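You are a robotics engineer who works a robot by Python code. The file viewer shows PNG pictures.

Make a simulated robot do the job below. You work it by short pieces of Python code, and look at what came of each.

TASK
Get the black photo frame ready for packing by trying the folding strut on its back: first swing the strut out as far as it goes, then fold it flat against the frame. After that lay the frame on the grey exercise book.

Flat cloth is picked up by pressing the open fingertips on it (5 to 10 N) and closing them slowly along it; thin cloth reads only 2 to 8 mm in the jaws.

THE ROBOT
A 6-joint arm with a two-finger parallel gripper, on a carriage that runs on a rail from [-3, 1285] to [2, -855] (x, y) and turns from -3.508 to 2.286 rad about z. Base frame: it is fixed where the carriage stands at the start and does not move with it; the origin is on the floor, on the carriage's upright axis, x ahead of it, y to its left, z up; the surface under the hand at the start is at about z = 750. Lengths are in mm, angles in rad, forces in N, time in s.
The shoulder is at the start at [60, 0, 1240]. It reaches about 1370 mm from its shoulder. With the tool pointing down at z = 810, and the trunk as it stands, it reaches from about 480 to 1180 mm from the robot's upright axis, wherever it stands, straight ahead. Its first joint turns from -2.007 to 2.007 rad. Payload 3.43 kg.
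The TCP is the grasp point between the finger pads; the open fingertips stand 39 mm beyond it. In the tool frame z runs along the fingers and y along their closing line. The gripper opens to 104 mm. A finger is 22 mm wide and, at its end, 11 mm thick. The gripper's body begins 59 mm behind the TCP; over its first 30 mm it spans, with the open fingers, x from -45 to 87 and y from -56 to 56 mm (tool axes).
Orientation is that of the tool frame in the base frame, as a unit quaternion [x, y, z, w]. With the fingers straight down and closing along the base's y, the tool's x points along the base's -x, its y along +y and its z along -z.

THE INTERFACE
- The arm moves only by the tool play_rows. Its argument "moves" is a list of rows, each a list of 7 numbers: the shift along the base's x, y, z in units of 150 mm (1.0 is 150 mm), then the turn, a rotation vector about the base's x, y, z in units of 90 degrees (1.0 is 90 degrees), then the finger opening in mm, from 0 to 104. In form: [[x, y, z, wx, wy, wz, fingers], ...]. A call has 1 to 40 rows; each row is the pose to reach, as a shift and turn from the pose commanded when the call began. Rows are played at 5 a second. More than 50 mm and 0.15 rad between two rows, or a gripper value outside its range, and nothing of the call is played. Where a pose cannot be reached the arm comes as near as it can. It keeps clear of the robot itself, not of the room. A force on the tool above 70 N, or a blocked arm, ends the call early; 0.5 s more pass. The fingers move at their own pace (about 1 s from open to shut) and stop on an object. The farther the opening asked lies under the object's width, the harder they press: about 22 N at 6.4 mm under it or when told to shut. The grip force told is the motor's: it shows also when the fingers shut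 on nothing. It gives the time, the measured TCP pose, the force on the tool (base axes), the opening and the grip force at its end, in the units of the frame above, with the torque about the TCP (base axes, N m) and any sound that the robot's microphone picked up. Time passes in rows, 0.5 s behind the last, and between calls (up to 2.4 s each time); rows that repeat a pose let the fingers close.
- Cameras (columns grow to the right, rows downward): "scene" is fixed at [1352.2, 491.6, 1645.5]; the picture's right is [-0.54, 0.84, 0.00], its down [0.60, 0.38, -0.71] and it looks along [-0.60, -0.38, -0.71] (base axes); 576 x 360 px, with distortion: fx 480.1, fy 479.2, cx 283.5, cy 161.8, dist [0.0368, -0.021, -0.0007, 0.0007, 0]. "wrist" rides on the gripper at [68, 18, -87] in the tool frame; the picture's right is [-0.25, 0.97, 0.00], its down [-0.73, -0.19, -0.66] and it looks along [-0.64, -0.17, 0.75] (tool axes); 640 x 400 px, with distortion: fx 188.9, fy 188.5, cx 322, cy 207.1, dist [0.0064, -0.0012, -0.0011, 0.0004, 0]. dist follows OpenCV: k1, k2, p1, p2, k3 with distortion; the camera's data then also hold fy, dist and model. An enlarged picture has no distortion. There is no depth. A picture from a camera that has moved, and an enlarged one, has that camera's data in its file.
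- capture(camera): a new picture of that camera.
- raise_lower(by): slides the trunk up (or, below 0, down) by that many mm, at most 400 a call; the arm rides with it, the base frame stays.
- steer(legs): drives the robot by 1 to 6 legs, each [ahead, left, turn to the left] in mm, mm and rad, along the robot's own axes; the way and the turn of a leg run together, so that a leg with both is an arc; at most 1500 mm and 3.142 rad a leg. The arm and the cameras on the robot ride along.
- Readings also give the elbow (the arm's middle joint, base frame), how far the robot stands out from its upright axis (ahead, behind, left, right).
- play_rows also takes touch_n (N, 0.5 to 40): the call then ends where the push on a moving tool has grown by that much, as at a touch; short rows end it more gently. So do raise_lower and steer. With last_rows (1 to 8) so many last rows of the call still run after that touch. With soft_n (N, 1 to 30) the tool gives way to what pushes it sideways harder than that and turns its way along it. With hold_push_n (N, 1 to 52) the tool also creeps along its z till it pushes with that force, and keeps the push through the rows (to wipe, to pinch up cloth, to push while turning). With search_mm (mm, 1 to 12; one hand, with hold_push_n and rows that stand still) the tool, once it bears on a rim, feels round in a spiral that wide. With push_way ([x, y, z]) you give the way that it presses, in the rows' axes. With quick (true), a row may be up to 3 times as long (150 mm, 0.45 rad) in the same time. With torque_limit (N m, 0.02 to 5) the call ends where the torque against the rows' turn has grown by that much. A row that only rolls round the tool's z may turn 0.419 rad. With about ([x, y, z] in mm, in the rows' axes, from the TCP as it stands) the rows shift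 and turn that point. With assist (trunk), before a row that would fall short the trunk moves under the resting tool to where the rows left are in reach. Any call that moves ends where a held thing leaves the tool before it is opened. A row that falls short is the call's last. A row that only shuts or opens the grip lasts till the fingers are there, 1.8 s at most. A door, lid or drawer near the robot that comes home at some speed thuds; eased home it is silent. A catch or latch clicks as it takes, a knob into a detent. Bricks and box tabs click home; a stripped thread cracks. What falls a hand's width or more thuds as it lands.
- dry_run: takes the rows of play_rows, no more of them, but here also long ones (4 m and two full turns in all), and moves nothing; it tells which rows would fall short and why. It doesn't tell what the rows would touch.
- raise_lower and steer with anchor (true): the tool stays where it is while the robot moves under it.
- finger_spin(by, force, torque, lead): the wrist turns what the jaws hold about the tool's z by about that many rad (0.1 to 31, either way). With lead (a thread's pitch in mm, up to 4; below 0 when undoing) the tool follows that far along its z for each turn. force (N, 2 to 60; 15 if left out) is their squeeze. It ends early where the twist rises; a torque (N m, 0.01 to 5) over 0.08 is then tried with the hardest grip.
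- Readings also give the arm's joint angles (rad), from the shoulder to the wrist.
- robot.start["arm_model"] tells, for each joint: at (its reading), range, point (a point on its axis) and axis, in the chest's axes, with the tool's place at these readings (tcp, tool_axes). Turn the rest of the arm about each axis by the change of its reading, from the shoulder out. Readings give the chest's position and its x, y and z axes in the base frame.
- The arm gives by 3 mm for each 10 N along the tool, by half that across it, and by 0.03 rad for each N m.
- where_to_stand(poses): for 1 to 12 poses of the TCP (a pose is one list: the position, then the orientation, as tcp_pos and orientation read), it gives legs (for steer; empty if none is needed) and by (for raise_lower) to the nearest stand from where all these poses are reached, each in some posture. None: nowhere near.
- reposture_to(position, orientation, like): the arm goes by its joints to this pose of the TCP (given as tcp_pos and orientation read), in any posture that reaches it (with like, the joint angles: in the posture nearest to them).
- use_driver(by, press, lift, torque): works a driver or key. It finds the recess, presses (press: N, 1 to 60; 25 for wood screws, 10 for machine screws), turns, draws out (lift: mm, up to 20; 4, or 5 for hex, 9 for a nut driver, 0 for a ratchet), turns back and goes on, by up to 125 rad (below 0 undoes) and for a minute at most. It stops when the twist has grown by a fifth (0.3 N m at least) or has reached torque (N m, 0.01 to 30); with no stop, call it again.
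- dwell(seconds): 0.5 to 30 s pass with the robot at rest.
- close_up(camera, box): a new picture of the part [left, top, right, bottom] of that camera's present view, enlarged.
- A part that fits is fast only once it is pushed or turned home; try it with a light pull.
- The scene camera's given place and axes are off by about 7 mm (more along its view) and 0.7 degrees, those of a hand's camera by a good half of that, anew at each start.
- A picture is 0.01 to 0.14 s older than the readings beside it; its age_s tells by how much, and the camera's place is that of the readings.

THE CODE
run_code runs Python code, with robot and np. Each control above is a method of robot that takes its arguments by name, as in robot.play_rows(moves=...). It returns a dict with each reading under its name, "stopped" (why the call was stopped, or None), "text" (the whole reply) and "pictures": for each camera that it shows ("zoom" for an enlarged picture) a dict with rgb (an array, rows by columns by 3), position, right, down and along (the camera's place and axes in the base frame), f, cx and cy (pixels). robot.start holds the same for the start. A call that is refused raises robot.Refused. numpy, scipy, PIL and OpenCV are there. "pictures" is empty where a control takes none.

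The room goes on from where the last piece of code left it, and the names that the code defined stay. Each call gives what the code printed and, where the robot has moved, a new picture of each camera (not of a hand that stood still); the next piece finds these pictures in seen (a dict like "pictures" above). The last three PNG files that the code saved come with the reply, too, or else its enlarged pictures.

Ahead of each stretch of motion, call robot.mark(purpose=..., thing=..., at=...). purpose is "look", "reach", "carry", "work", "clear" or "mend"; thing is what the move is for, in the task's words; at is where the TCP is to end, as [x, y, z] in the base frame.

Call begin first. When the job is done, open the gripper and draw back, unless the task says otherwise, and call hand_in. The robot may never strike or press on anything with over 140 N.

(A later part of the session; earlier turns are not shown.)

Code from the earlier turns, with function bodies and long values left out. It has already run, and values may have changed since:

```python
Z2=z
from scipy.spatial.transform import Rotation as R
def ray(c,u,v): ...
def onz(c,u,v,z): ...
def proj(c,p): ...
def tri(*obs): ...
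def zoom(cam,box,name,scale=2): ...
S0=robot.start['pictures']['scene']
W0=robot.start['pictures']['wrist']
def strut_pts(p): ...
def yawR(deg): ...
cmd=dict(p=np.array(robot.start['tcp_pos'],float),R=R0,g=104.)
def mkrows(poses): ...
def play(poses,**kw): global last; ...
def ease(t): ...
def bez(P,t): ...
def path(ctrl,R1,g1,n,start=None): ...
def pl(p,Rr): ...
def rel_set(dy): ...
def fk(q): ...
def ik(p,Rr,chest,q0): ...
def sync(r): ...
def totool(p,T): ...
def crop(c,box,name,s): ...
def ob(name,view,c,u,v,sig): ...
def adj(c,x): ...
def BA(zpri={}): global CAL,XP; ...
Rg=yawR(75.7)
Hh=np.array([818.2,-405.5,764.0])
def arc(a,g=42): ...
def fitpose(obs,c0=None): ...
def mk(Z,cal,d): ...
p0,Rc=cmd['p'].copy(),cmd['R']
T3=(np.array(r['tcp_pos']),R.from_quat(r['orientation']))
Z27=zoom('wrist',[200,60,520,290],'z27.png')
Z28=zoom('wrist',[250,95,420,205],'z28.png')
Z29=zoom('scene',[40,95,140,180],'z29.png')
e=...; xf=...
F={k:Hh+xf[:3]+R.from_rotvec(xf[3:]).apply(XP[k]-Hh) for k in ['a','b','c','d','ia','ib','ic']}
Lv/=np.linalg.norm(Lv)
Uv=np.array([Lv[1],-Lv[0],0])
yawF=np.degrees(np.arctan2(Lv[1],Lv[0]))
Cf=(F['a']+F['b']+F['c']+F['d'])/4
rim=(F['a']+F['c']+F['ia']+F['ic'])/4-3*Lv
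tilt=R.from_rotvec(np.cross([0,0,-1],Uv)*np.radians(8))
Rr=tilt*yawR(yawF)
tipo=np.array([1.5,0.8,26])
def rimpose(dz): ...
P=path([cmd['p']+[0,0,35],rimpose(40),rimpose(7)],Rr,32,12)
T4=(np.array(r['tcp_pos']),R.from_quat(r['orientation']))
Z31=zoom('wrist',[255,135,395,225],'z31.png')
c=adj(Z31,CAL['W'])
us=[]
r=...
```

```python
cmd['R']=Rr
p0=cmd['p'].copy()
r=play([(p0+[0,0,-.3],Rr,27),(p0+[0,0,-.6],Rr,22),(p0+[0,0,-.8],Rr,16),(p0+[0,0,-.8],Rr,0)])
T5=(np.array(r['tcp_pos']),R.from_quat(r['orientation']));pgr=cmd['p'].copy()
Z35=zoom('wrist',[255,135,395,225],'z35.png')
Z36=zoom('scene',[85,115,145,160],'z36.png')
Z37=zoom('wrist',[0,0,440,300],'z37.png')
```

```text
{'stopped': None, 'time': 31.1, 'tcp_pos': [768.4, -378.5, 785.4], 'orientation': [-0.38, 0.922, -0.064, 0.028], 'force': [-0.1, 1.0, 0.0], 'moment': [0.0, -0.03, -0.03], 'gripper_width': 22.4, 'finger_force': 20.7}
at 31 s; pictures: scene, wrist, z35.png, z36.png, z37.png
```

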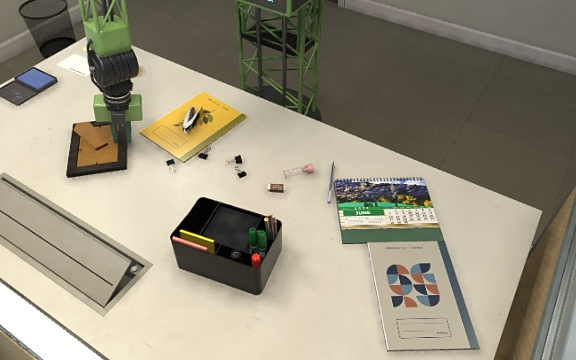

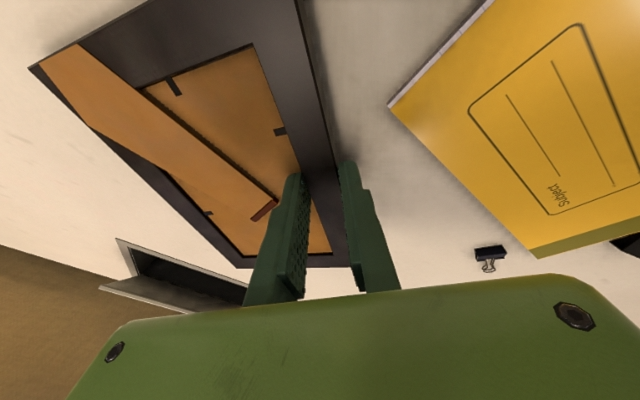

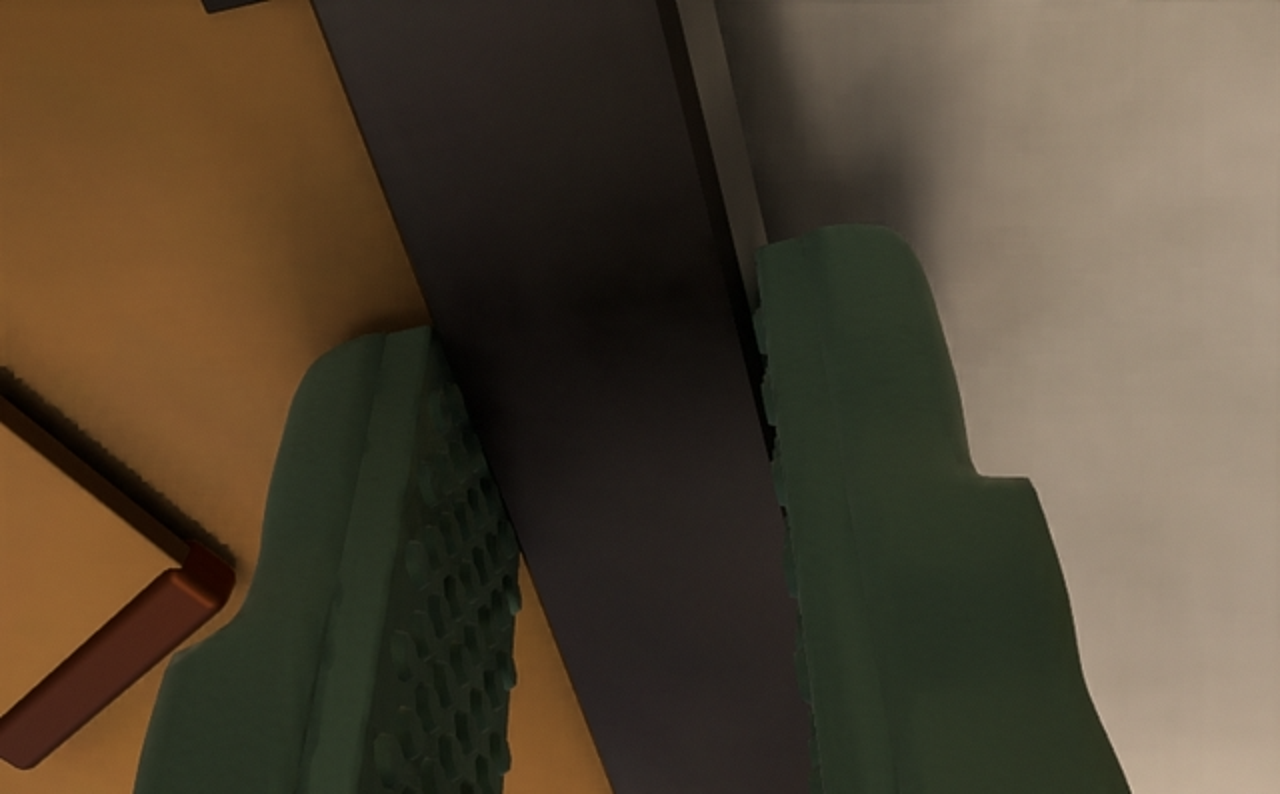

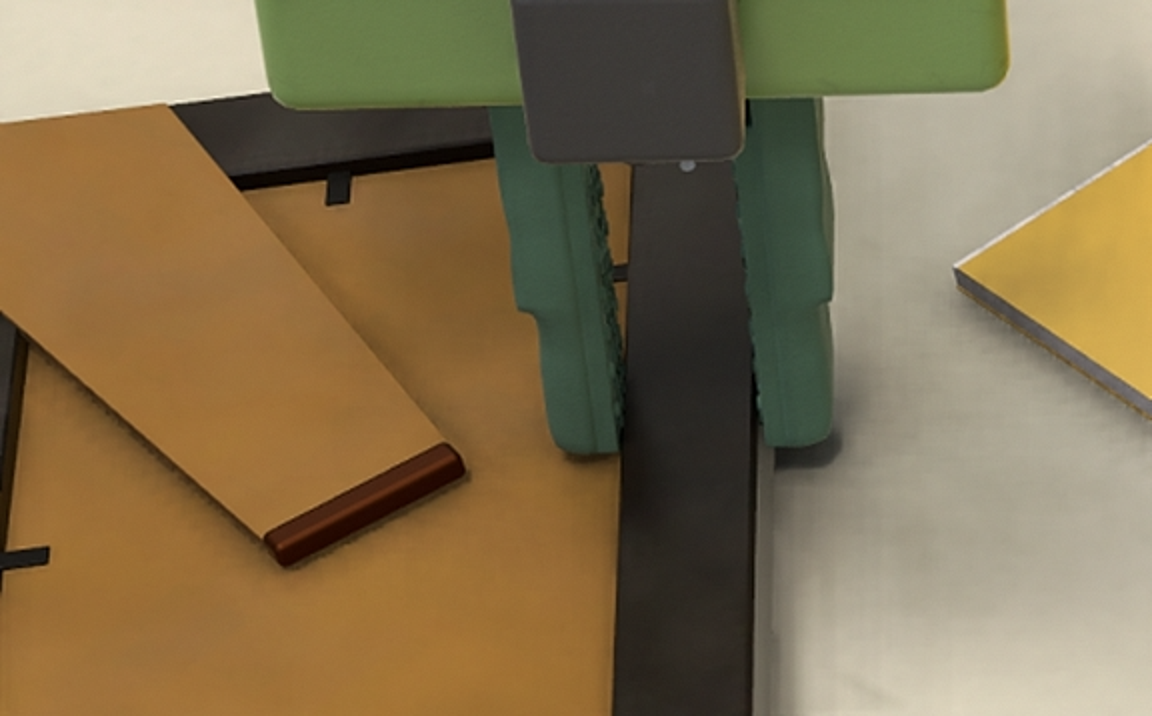

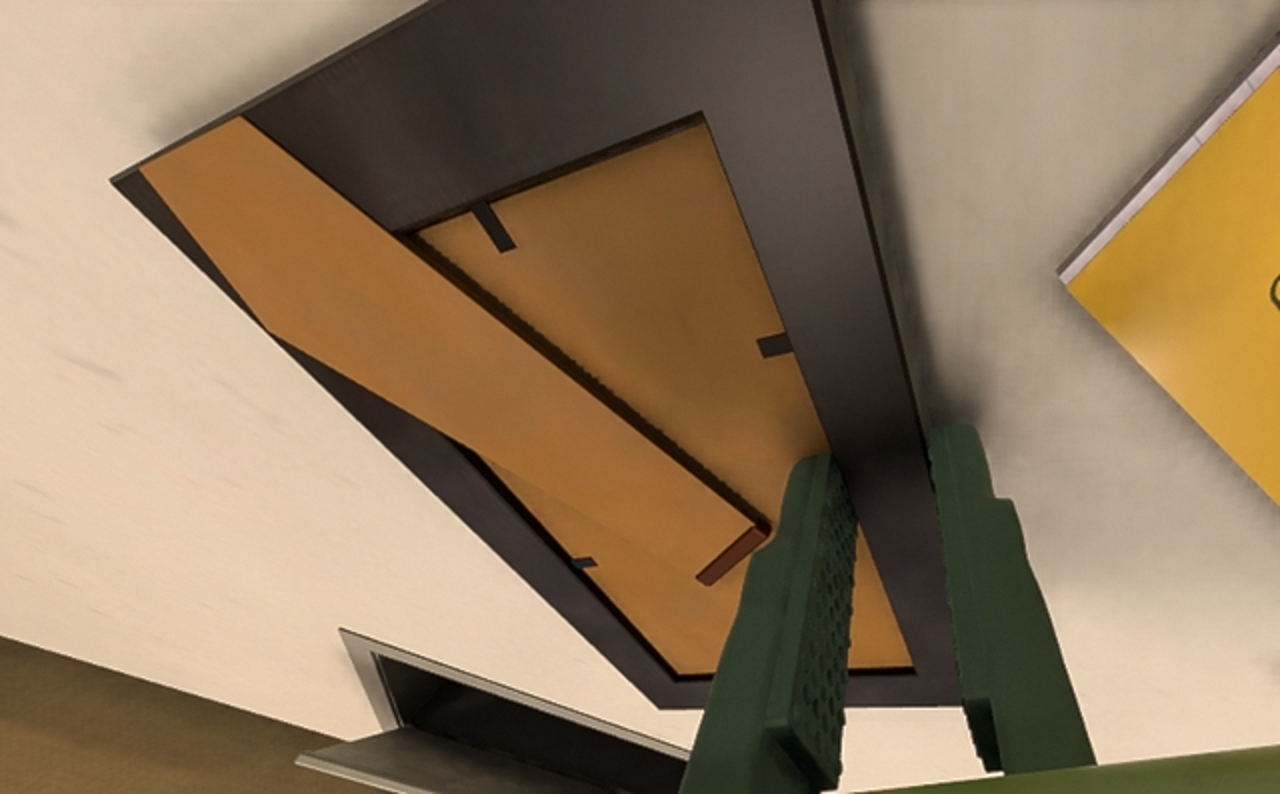

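```python
robot.mark(purpose='carry',thing='black photo frame',at=[724,503,791])
r=play([(pgr+[0,0,dz],Rr,0) for dz in [1.5,4,8,13,18]])
Z38=zoom('wrist',[255,135,395,225],'z38.png')
Z39=zoom('scene',[55,100,155,185],'z39.png')
Z40=zoom('wrist',[0,0,440,300],'z40.png')
```

```text
{'stopped': None, 'time': 33.1, 'tcp_pos': [768.6, -377.8, 802.8], 'orientation': [-0.38, 0.922, -0.066, 0.027], 'force': [0.0, 0.6, -1.3], 'moment': [0.04, 0.09, -0.01], 'gripper_width': 22.4, 'finger_force': 20.9}
at 33 s; pictures: scene, wrist, z38.png, z39.png, z40.png
```

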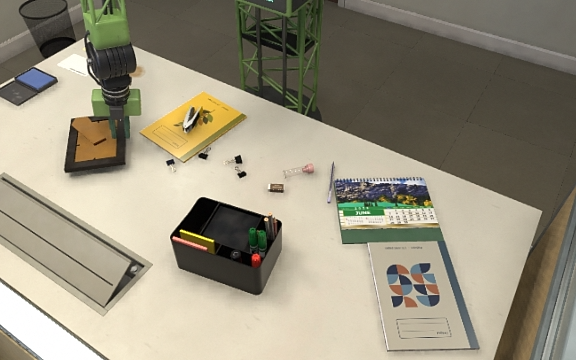

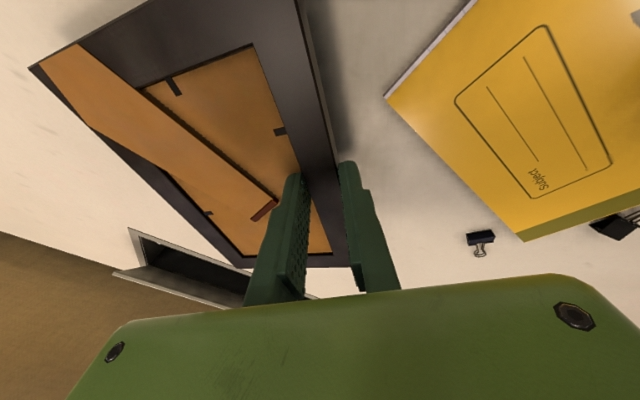

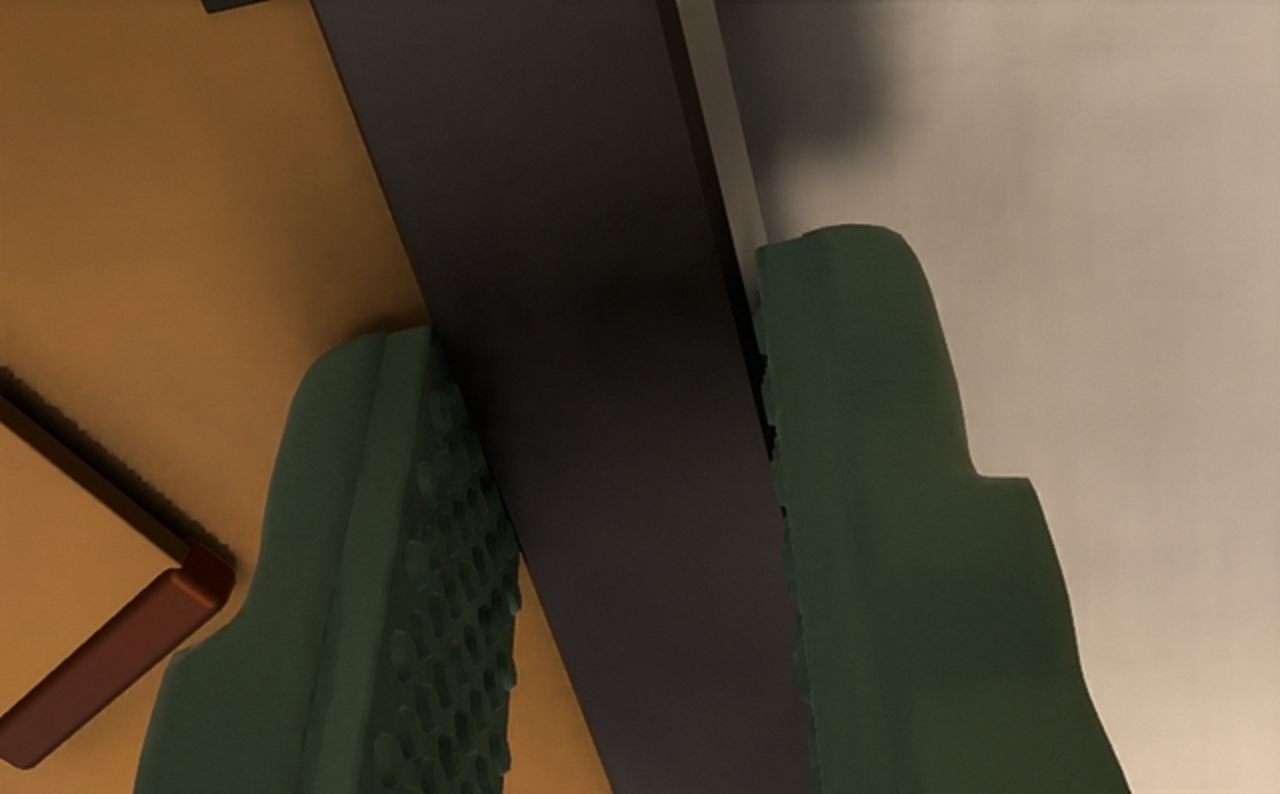

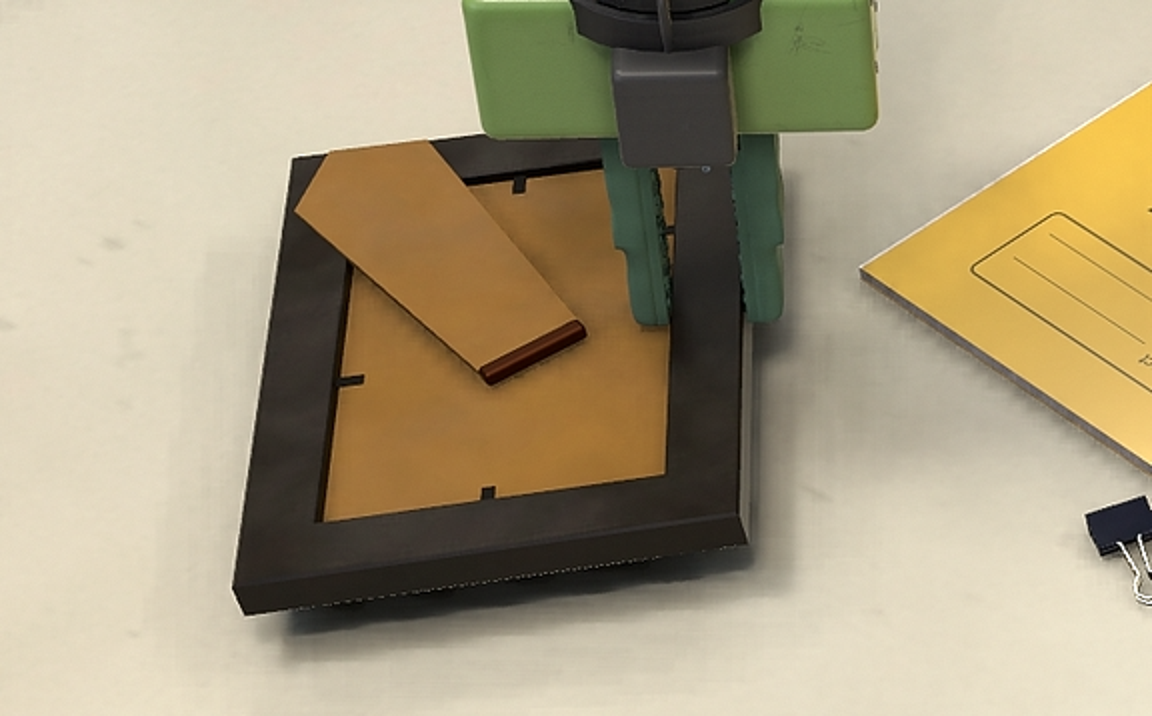

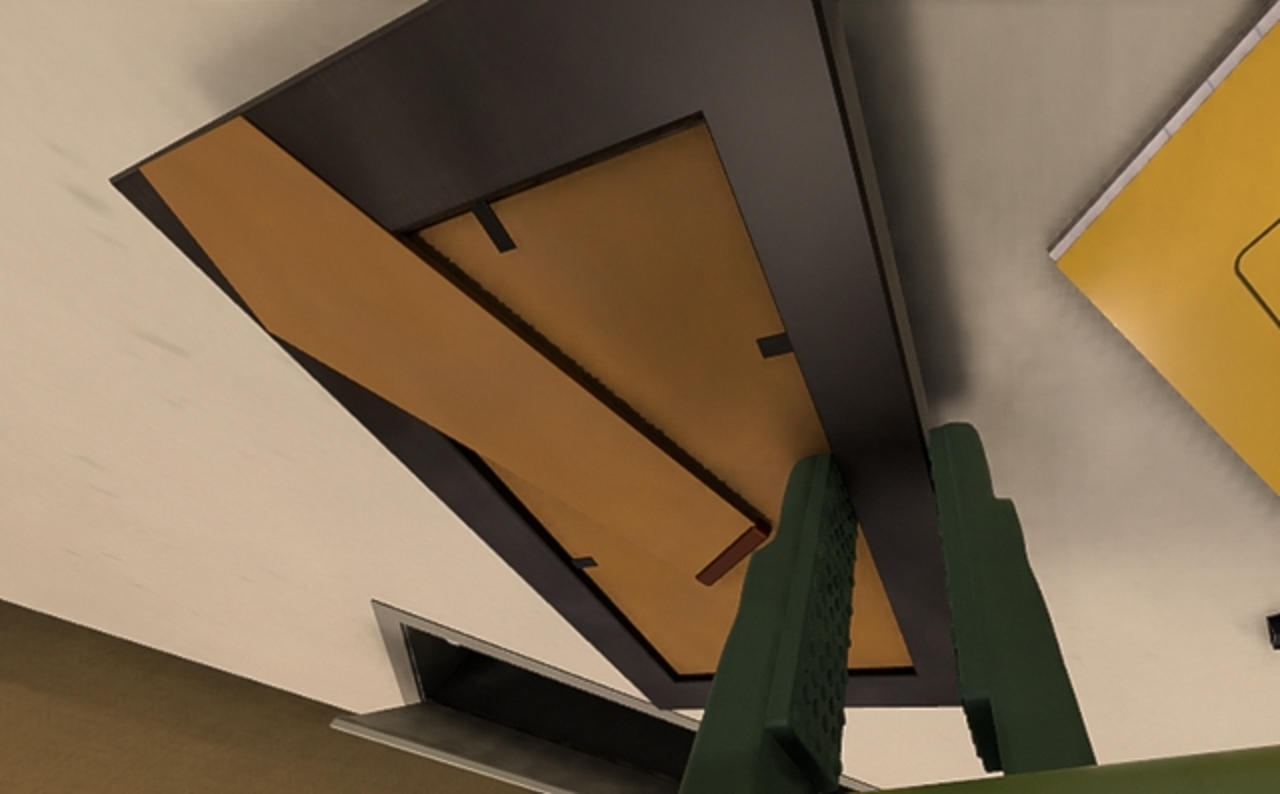

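```python
Z41=zoom('scene',[160,185,300,305],'z41.png')
Z42=zoom('scene',[310,150,500,360],'z42.png')
C2=crop(W0,(145,125,305,245),'c2.png',7)
c=adj(Z2,CAL['S'])
Bk=[onz(c,u,v,756.5) for u,v in [(156,58),(205,332),(438,324),(352,54)]];print(Bk)
Cb=np.mean(Bk,0);Lb=Bk[1]-Bk[0]+Bk[2]-Bk[3];yawB=np.degrees(np.arctan2(Lb[1],Lb[0]));print(Cb,yawB,np.linalg.norm(Lb)/2,np.linalg.norm(Bk[3]-Bk[0]))
print('red pen',tri((adj(S0,CAL['S']),256,257),(adj(W0,CAL['W0']),269,213.5)))
```

```text
[array([709.611, 313.744, 756.5  ]), array([910.143, 448.598, 756.5  ]), array([812.002, 590.258, 756.5  ]), array([612.93, 455.65, 756.5 ])]
[761.171 452.062 756.5  ] 33.99268109206888 240.98406173598642 171.70997187358068
red pen (array([927.582, 167.483, 853.914]), [0.4, 0.4])
at 33 s; pictures: z41.png, z42.png, c2.png
```

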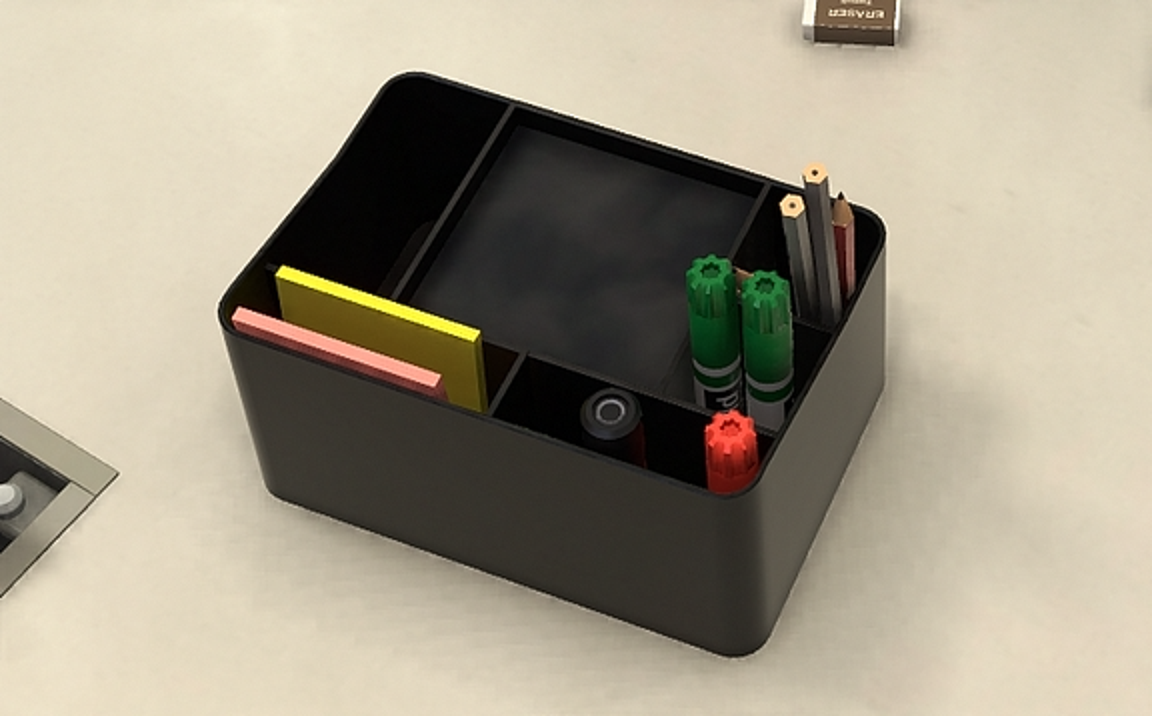

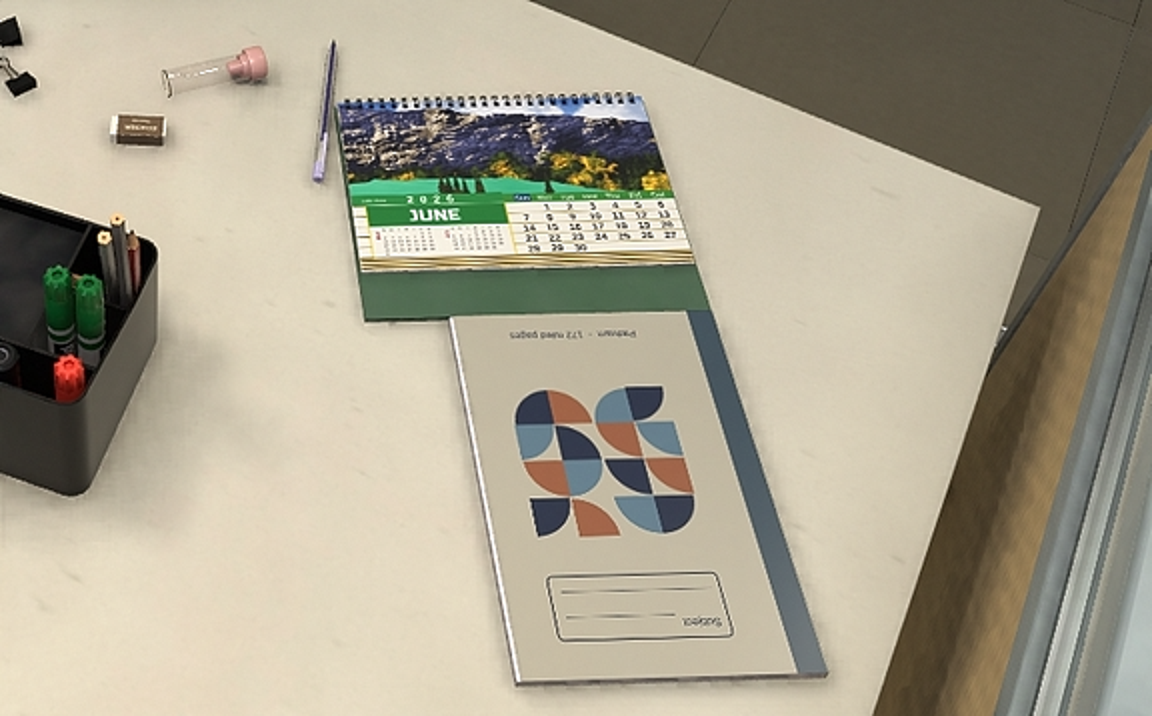

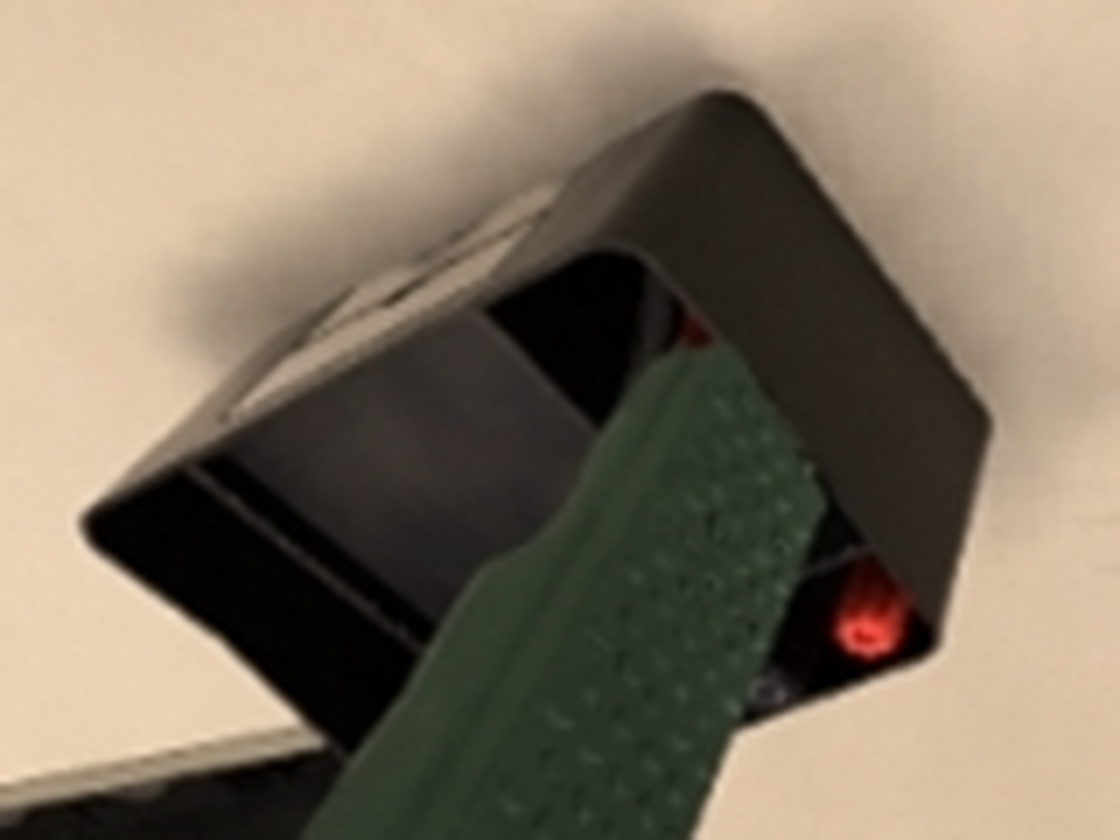

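```python
c=adj(Z42,CAL['S'])
b0,b1=onz(c,365,319,751),onz(c,710,309,751);print(b0,b1,np.linalg.norm(b1-b0))
for z in [755,770,800,850]:
    a,b=onz(c,336,104,z),onz(c,641,97,z);print(z,a,b,np.linalg.norm(a-b),(a-b0)@(b1-b0)/np.linalg.norm(b1-b0))
print('table edge',onz(c,1040,208,750),onz(c,874,714,750))
w=adj(W0,CAL['W0']);print(onz(w,551,0,750),onz(w,487,180,750))
for uv in [(640,68),(535,225)]:
    o,d=ray(w,*uv);print('partition top',[o+d*(y-o[1])/d[1] for y in (620,650)])
for uv in [(1150,115),(1000,360)]:
    o,d=ray(c,*uv);print('partition end',[o+d*(y-o[1])/d[1] for y in (620,650)])
c=adj(Z41,CAL['S']);print('org',onz(c,885,385,750),onz(c,740,655,750),onz(c,272,495,750))
for z in (850,880,910): print(onz(c,816,172,z),onz(c,712,268,z))
rz=R.from_euler('z',yawB-yawF,degrees=True);Rp=rz*Rr
Cf2=Cf+0.8*Uv
pp=Cb+rz.apply(T5[0]-Cf2);pp[2]=T5[0][2]+6;print(pp)
```

```text
[737.942 266.135 751.   ] [607.517 453.409 751.   ] 228.21455530377563
755 [583.002 160.929 755.   ] [454.437 346.314 755.   ] 225.60270545035442 2.215370624319084
770 [595.901 166.463 770.   ] [469.518 348.701 770.   ] 221.773181996037 -0.6148370591430332
800 [621.699 177.532 800.   ] [499.68  353.477 800.   ] 214.11413508740233 -6.27525242606746
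850 [664.695 195.98  850.   ] [549.952 361.435 850.   ] 201.34905690634454 -15.709278037608044
table edge [398.432 618.218 750.   ] [817.876 619.49  750.   ]
[757.568 619.377 750.   ] [1040.154  621.333  750.   ]
partition top [array([820.087, 620.   , 880.495]), array([830.038, 650.   , 857.053])]
partition top [array([1047.632,  620.   ,  881.836]), array([1080.677,  650.   ,  858.531])]
partition end [array([545.581, 620.   , 982.98 ]), array([365.777, 650.   , 835.115])]
partition end [array([567.293, 620.   , 776.095]), array([392.386, 650.   , 581.575])]
org [825.083 160.972 750.   ] [945.036 178.875 750.   ] [983.558   2.157 750.   ]
[821.472 129.275 850.   ] [875.268 122.639 850.   ]
[841.306 142.881 880.   ] [893.056 136.497 880.   ]
[861.141 156.487 910.   ] [910.844 150.356 910.   ]
[724.351 504.158 791.4  ]
at 33 s; pictures: none, as the robot has not moved
```

```python
P=path([cmd['p']+[-15,0,50],[628,-350,855]],Rp,0,11)
t=robot.dry_run(moves=mkrows(P+[(pp+[0,-780,60],Rp,0),(pp+[0,-780,-5],Rp,0),(pp+[-40,-830,150],Rp,0)]))['text'];print(t)
if t.startswith('every'):
    robot.mark(purpose='carry',thing='black photo frame',at=list(map(float,pp)))
    r=play(P)
    if not r['stopped'] and abs(r['gripper_width']-22.4)<.4:
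        r=robot.steer(legs=[[0,780,0]]);sync(r)
        Z43=zoom('wrist',[0,0,440,300],'z43.png')
        Z44=zoom('scene',[290,120,540,360],'z44.png')
```

```text
every row is in reach
{'stopped': None, 'time': 36.4, 'tcp_pos': [629.1, -349.4, 855.2], 'orientation': [-0.293, 0.954, -0.066, 0.02], 'force': [0.8, 0.2, -0.4], 'moment': [0.09, 0.07, -0.02], 'gripper_width': 22.4, 'finger_force': 20.7}
{'stopped': None, 'time': 40.7, 'tcp_pos': [627.5, 425.5, 854.3], 'orientation': [-0.292, 0.954, -0.066, 0.021], 'force': [0.0, -0.1, -1.7], 'moment': [0.09, 0.06, 0.0], 'gripper_width': 22.4, 'finger_force': 20.6, 'robot x, y, heading': [1.8, 330.3, -0.004], 'chest position': [-2.1, 327.2, 1079.2], 'joint angles': [-0.222, 0.798, 0.0, 2.36, -2.049, 0.145, 1.677]}
at 41 s; pictures: scene, wrist, z43.png, z44.png
```

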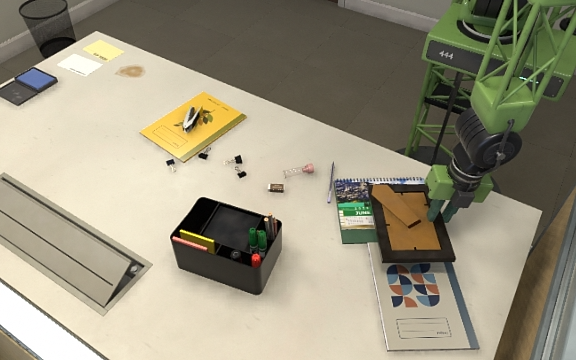

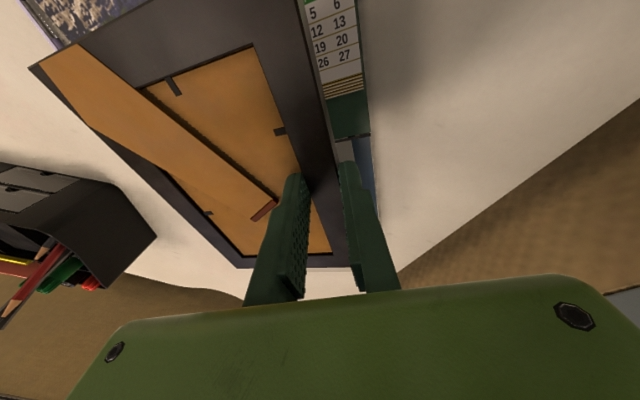

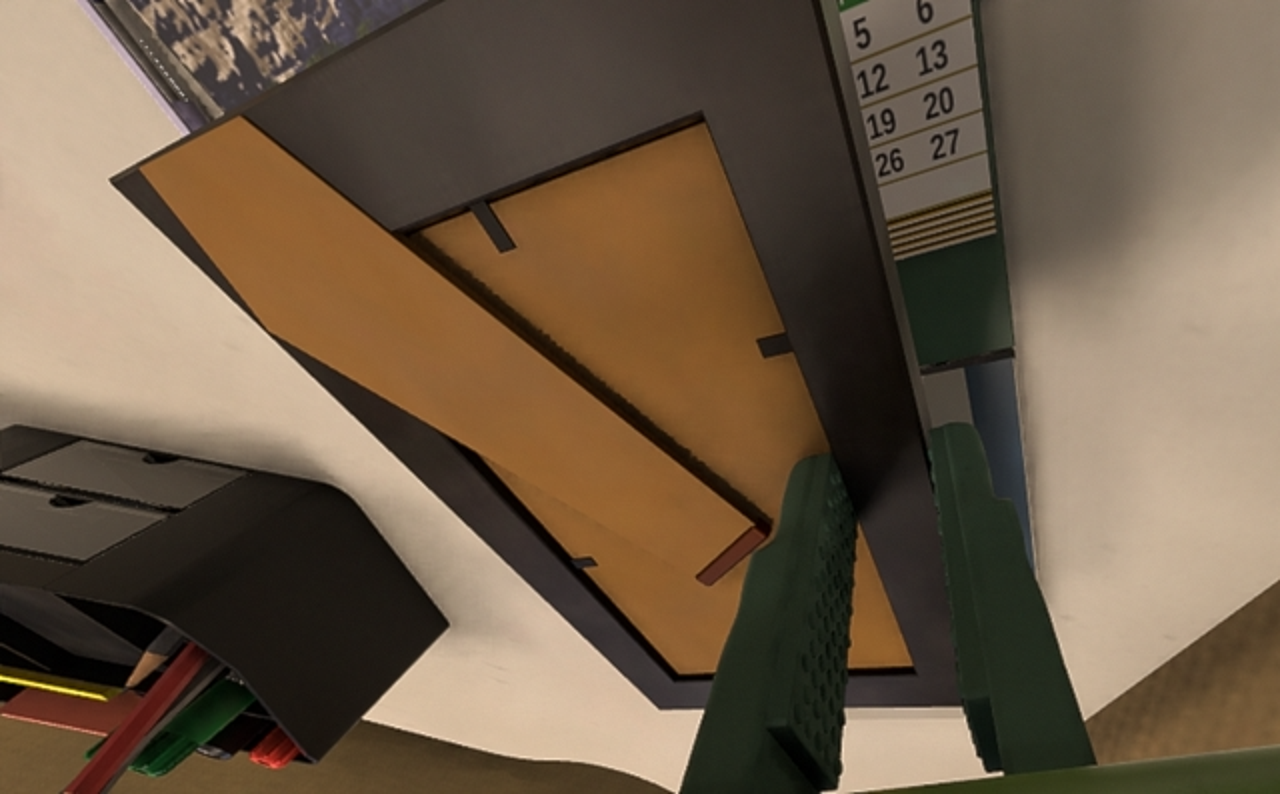

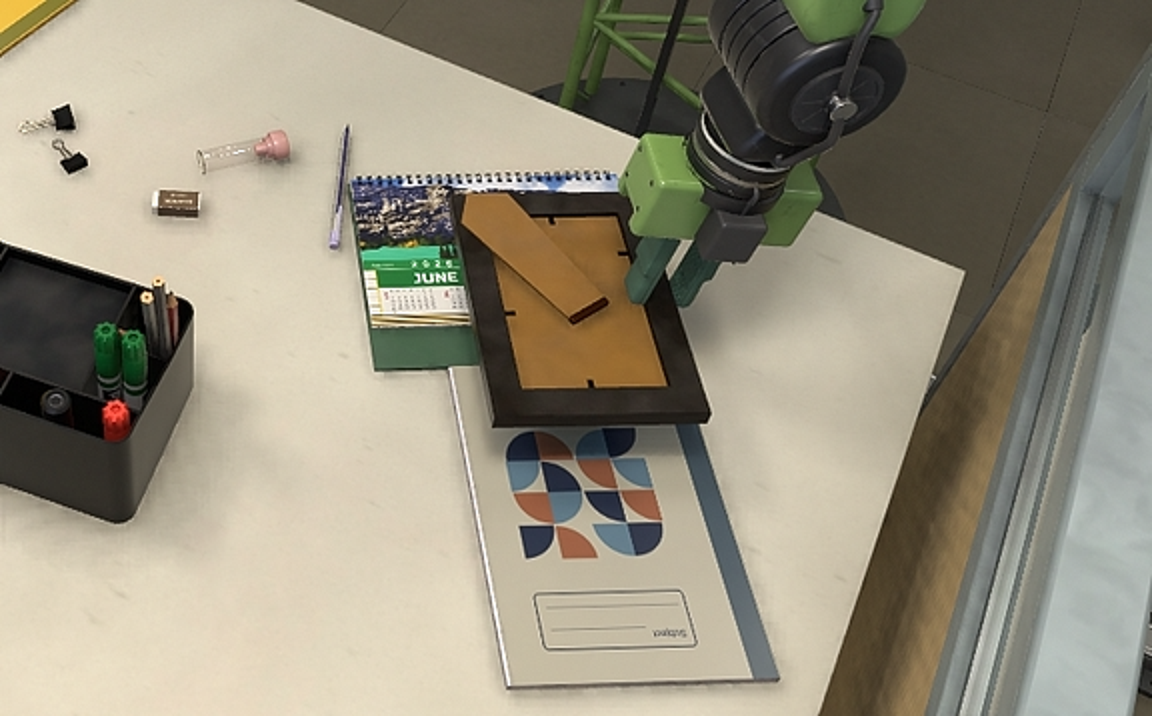

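```python
P=path([pp+[0,0,60],pp+[0,0,9]],Rp,0,11)
t=robot.dry_run(moves=mkrows(P+[(pp+[0,0,-5],Rp,0)]))['text'];print(t)
if t.startswith('every'):
    robot.mark(purpose='carry',thing='black photo frame',at=list(map(float,pp)))
    r=play(P)
    if not r['stopped'] and np.linalg.norm(r['force'])<4:
        r=play([(pp+[0,0,dz],Rp,0) for dz in [6,3.5,2,1,0,-1,-2,-3,-4]],touch_n=2.5)
    Z45=zoom('wrist',[0,0,440,300],'z45.png')
    Z46=zoom('scene',[330,200,520,360],'z46.png')
```

```text
every row is in reach
{'stopped': None, 'time': 43.3, 'tcp_pos': [723.5, 504.2, 800.2], 'orientation': [-0.291, 0.954, -0.066, 0.021], 'force': [-0.2, -0.5, -1.9], 'moment': [0.06, 0.03, 0.0], 'gripper_width': 22.4, 'finger_force': 20.8}
{'stopped': "stopped in row 7: the force on the tool changed by as much as was asked; the commanded pose now lies on the row's line, as far along as the tool got", 'time': 45.2, 'tcp_pos': [722.9, 504.7, 792.6], 'orientation': [-0.292, 0.954, -0.067, 0.021], 'force': [-1.6, 0.2, 1.0], 'moment': [0.05, 0.03, -0.02], 'gripper_width': 22.4, 'finger_force': 21.1}
at 45 s; pictures: scene, wrist, z45.png, z46.png
```

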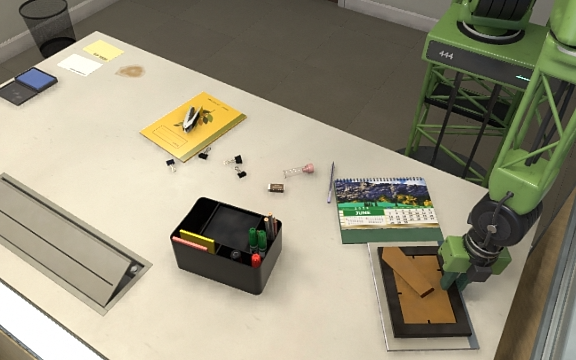

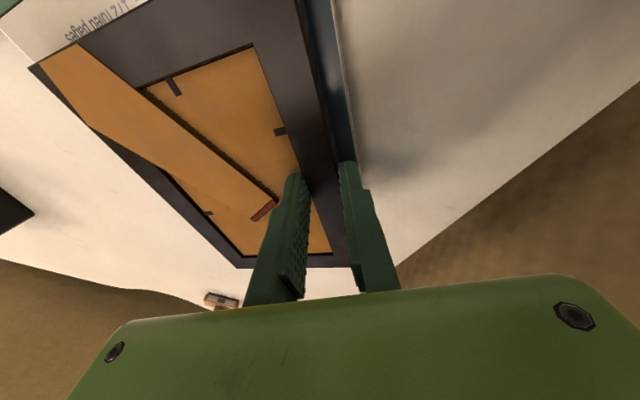

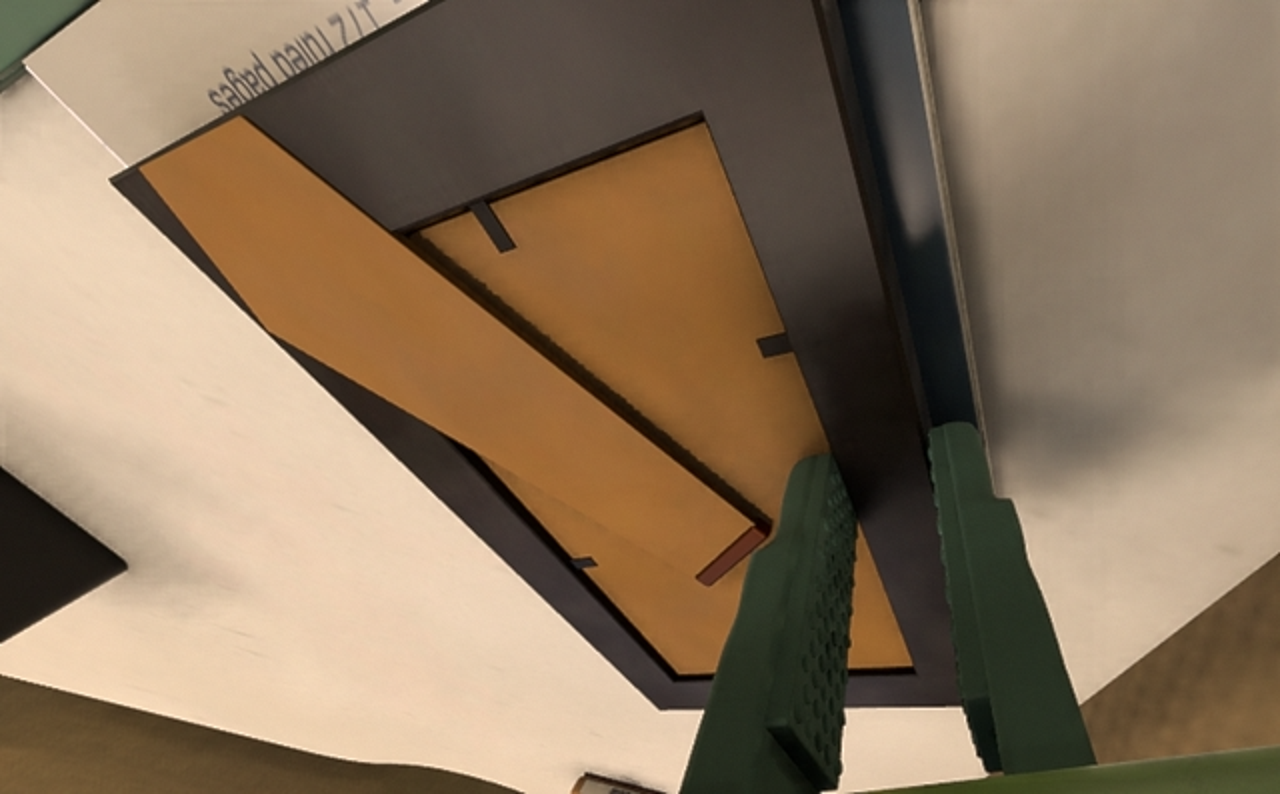

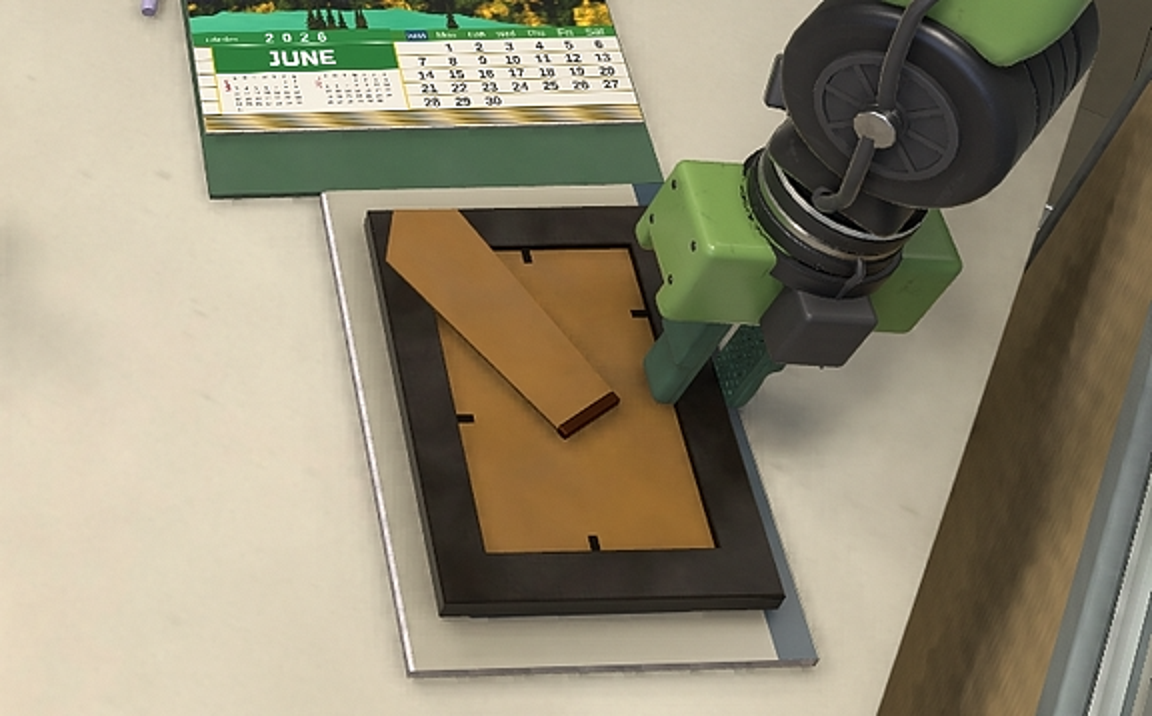

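```python
p0=cmd['p'].copy();Rc=cmd['R'];pe=np.array([715,480,930.])
P=[(p0,Rc,28),(p0+[0,0,2],Rc,31)]+path([p0+[0,0,70],pe],Rc,60,8,start=(p0+[0,0,2],Rc,31))
t=robot.dry_run(moves=mkrows(P))['text'];print(t)
if t.startswith('every'):
    robot.mark(purpose='clear',thing='black photo frame',at=list(map(float,pe)))
    r=play(P)
    Z47=zoom('wrist',[120,20,420,230],'z47.png')
    Z48=zoom('scene',[350,230,500,355],'z48.png')
```

```text
every row is in reach
{'stopped': None, 'time': 47.8, 'tcp_pos': [716.3, 480.7, 929.5], 'orientation': [-0.292, 0.954, -0.067, 0.02], 'force': [0.4, -0.1, 0.7], 'moment': [-0.01, 0.01, -0.02], 'gripper_width': 58.5, 'finger_force': 0.0}
at 48 s; pictures: scene, wrist, z47.png, z48.png
```

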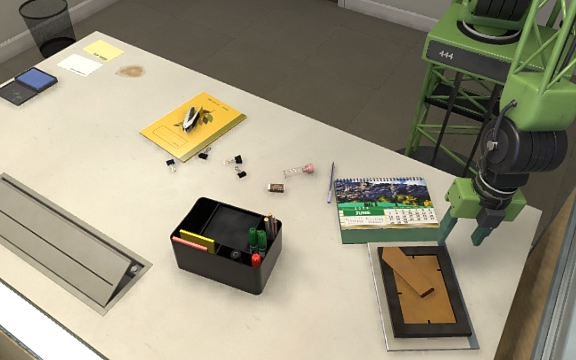

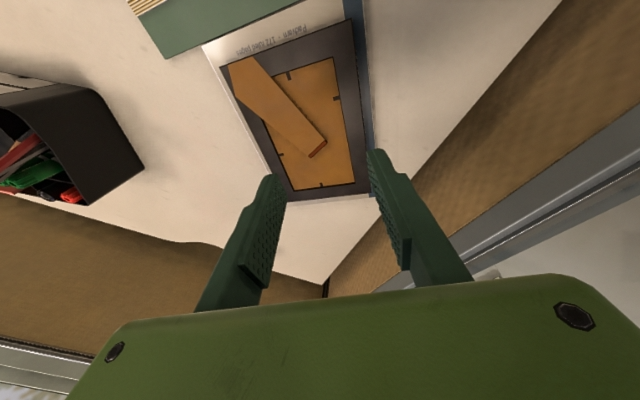

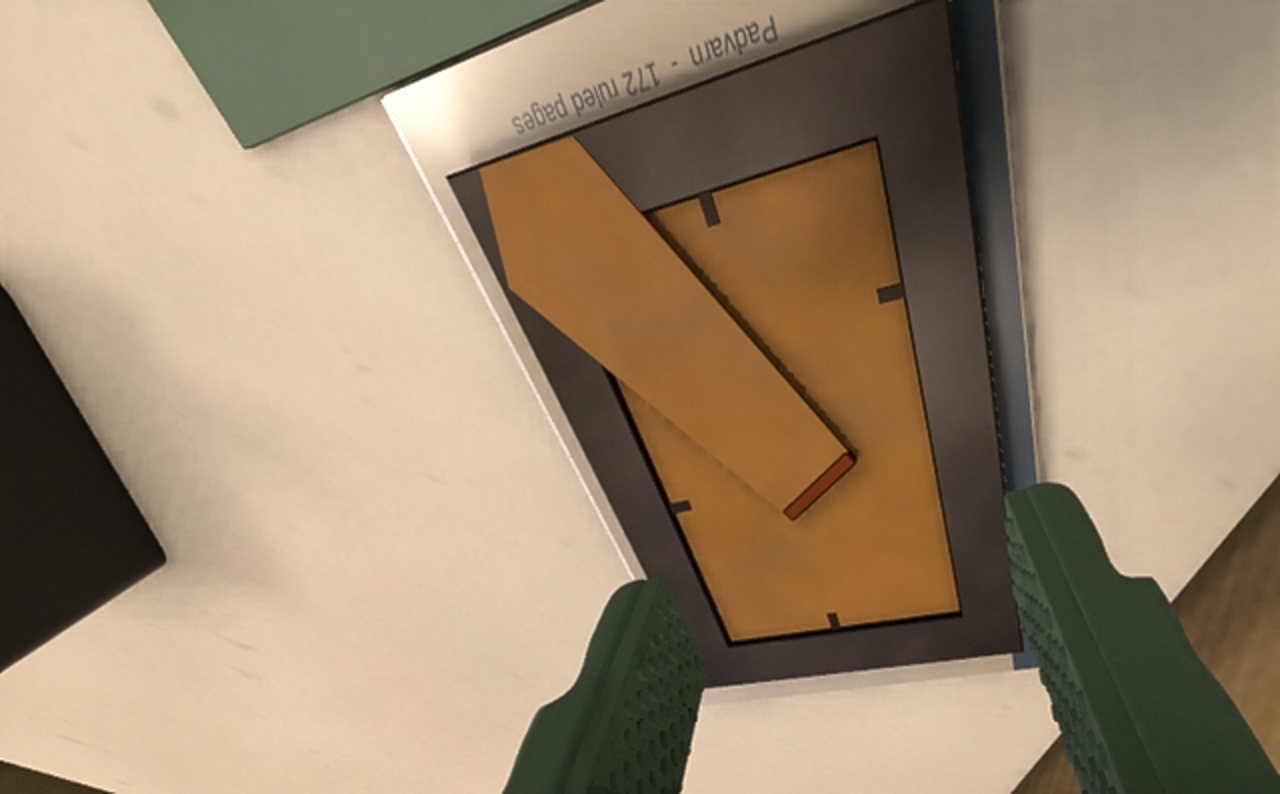

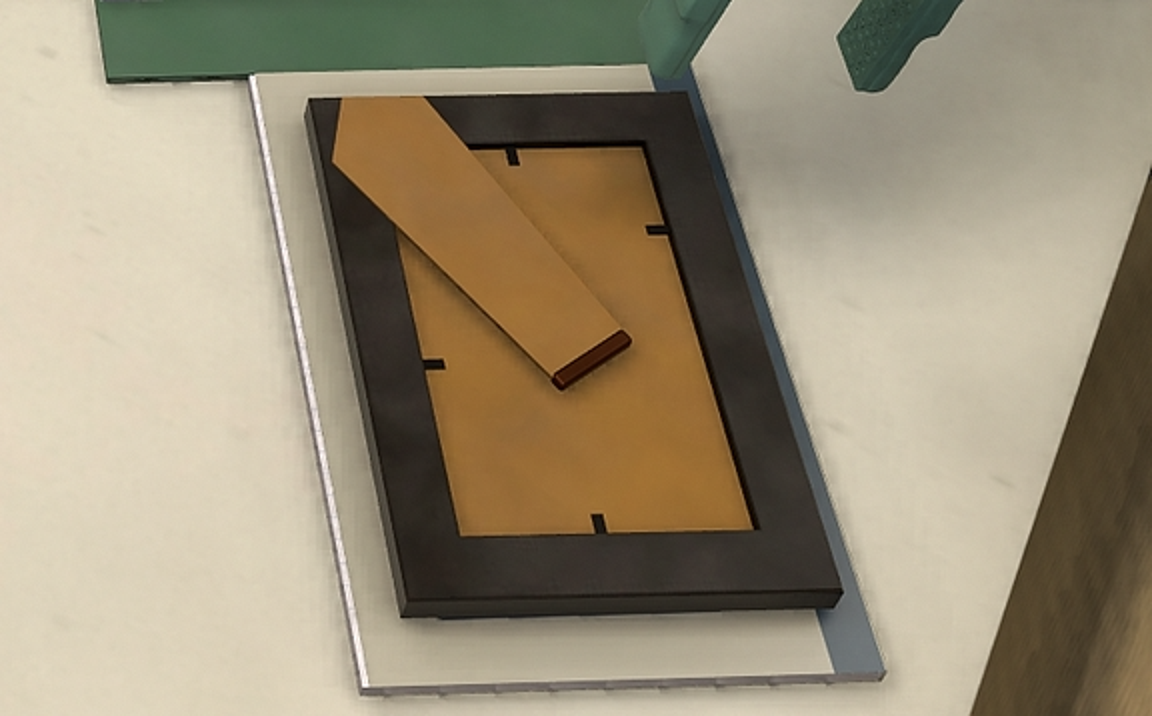

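Request:
hand_in()

```text
Handed in.
```

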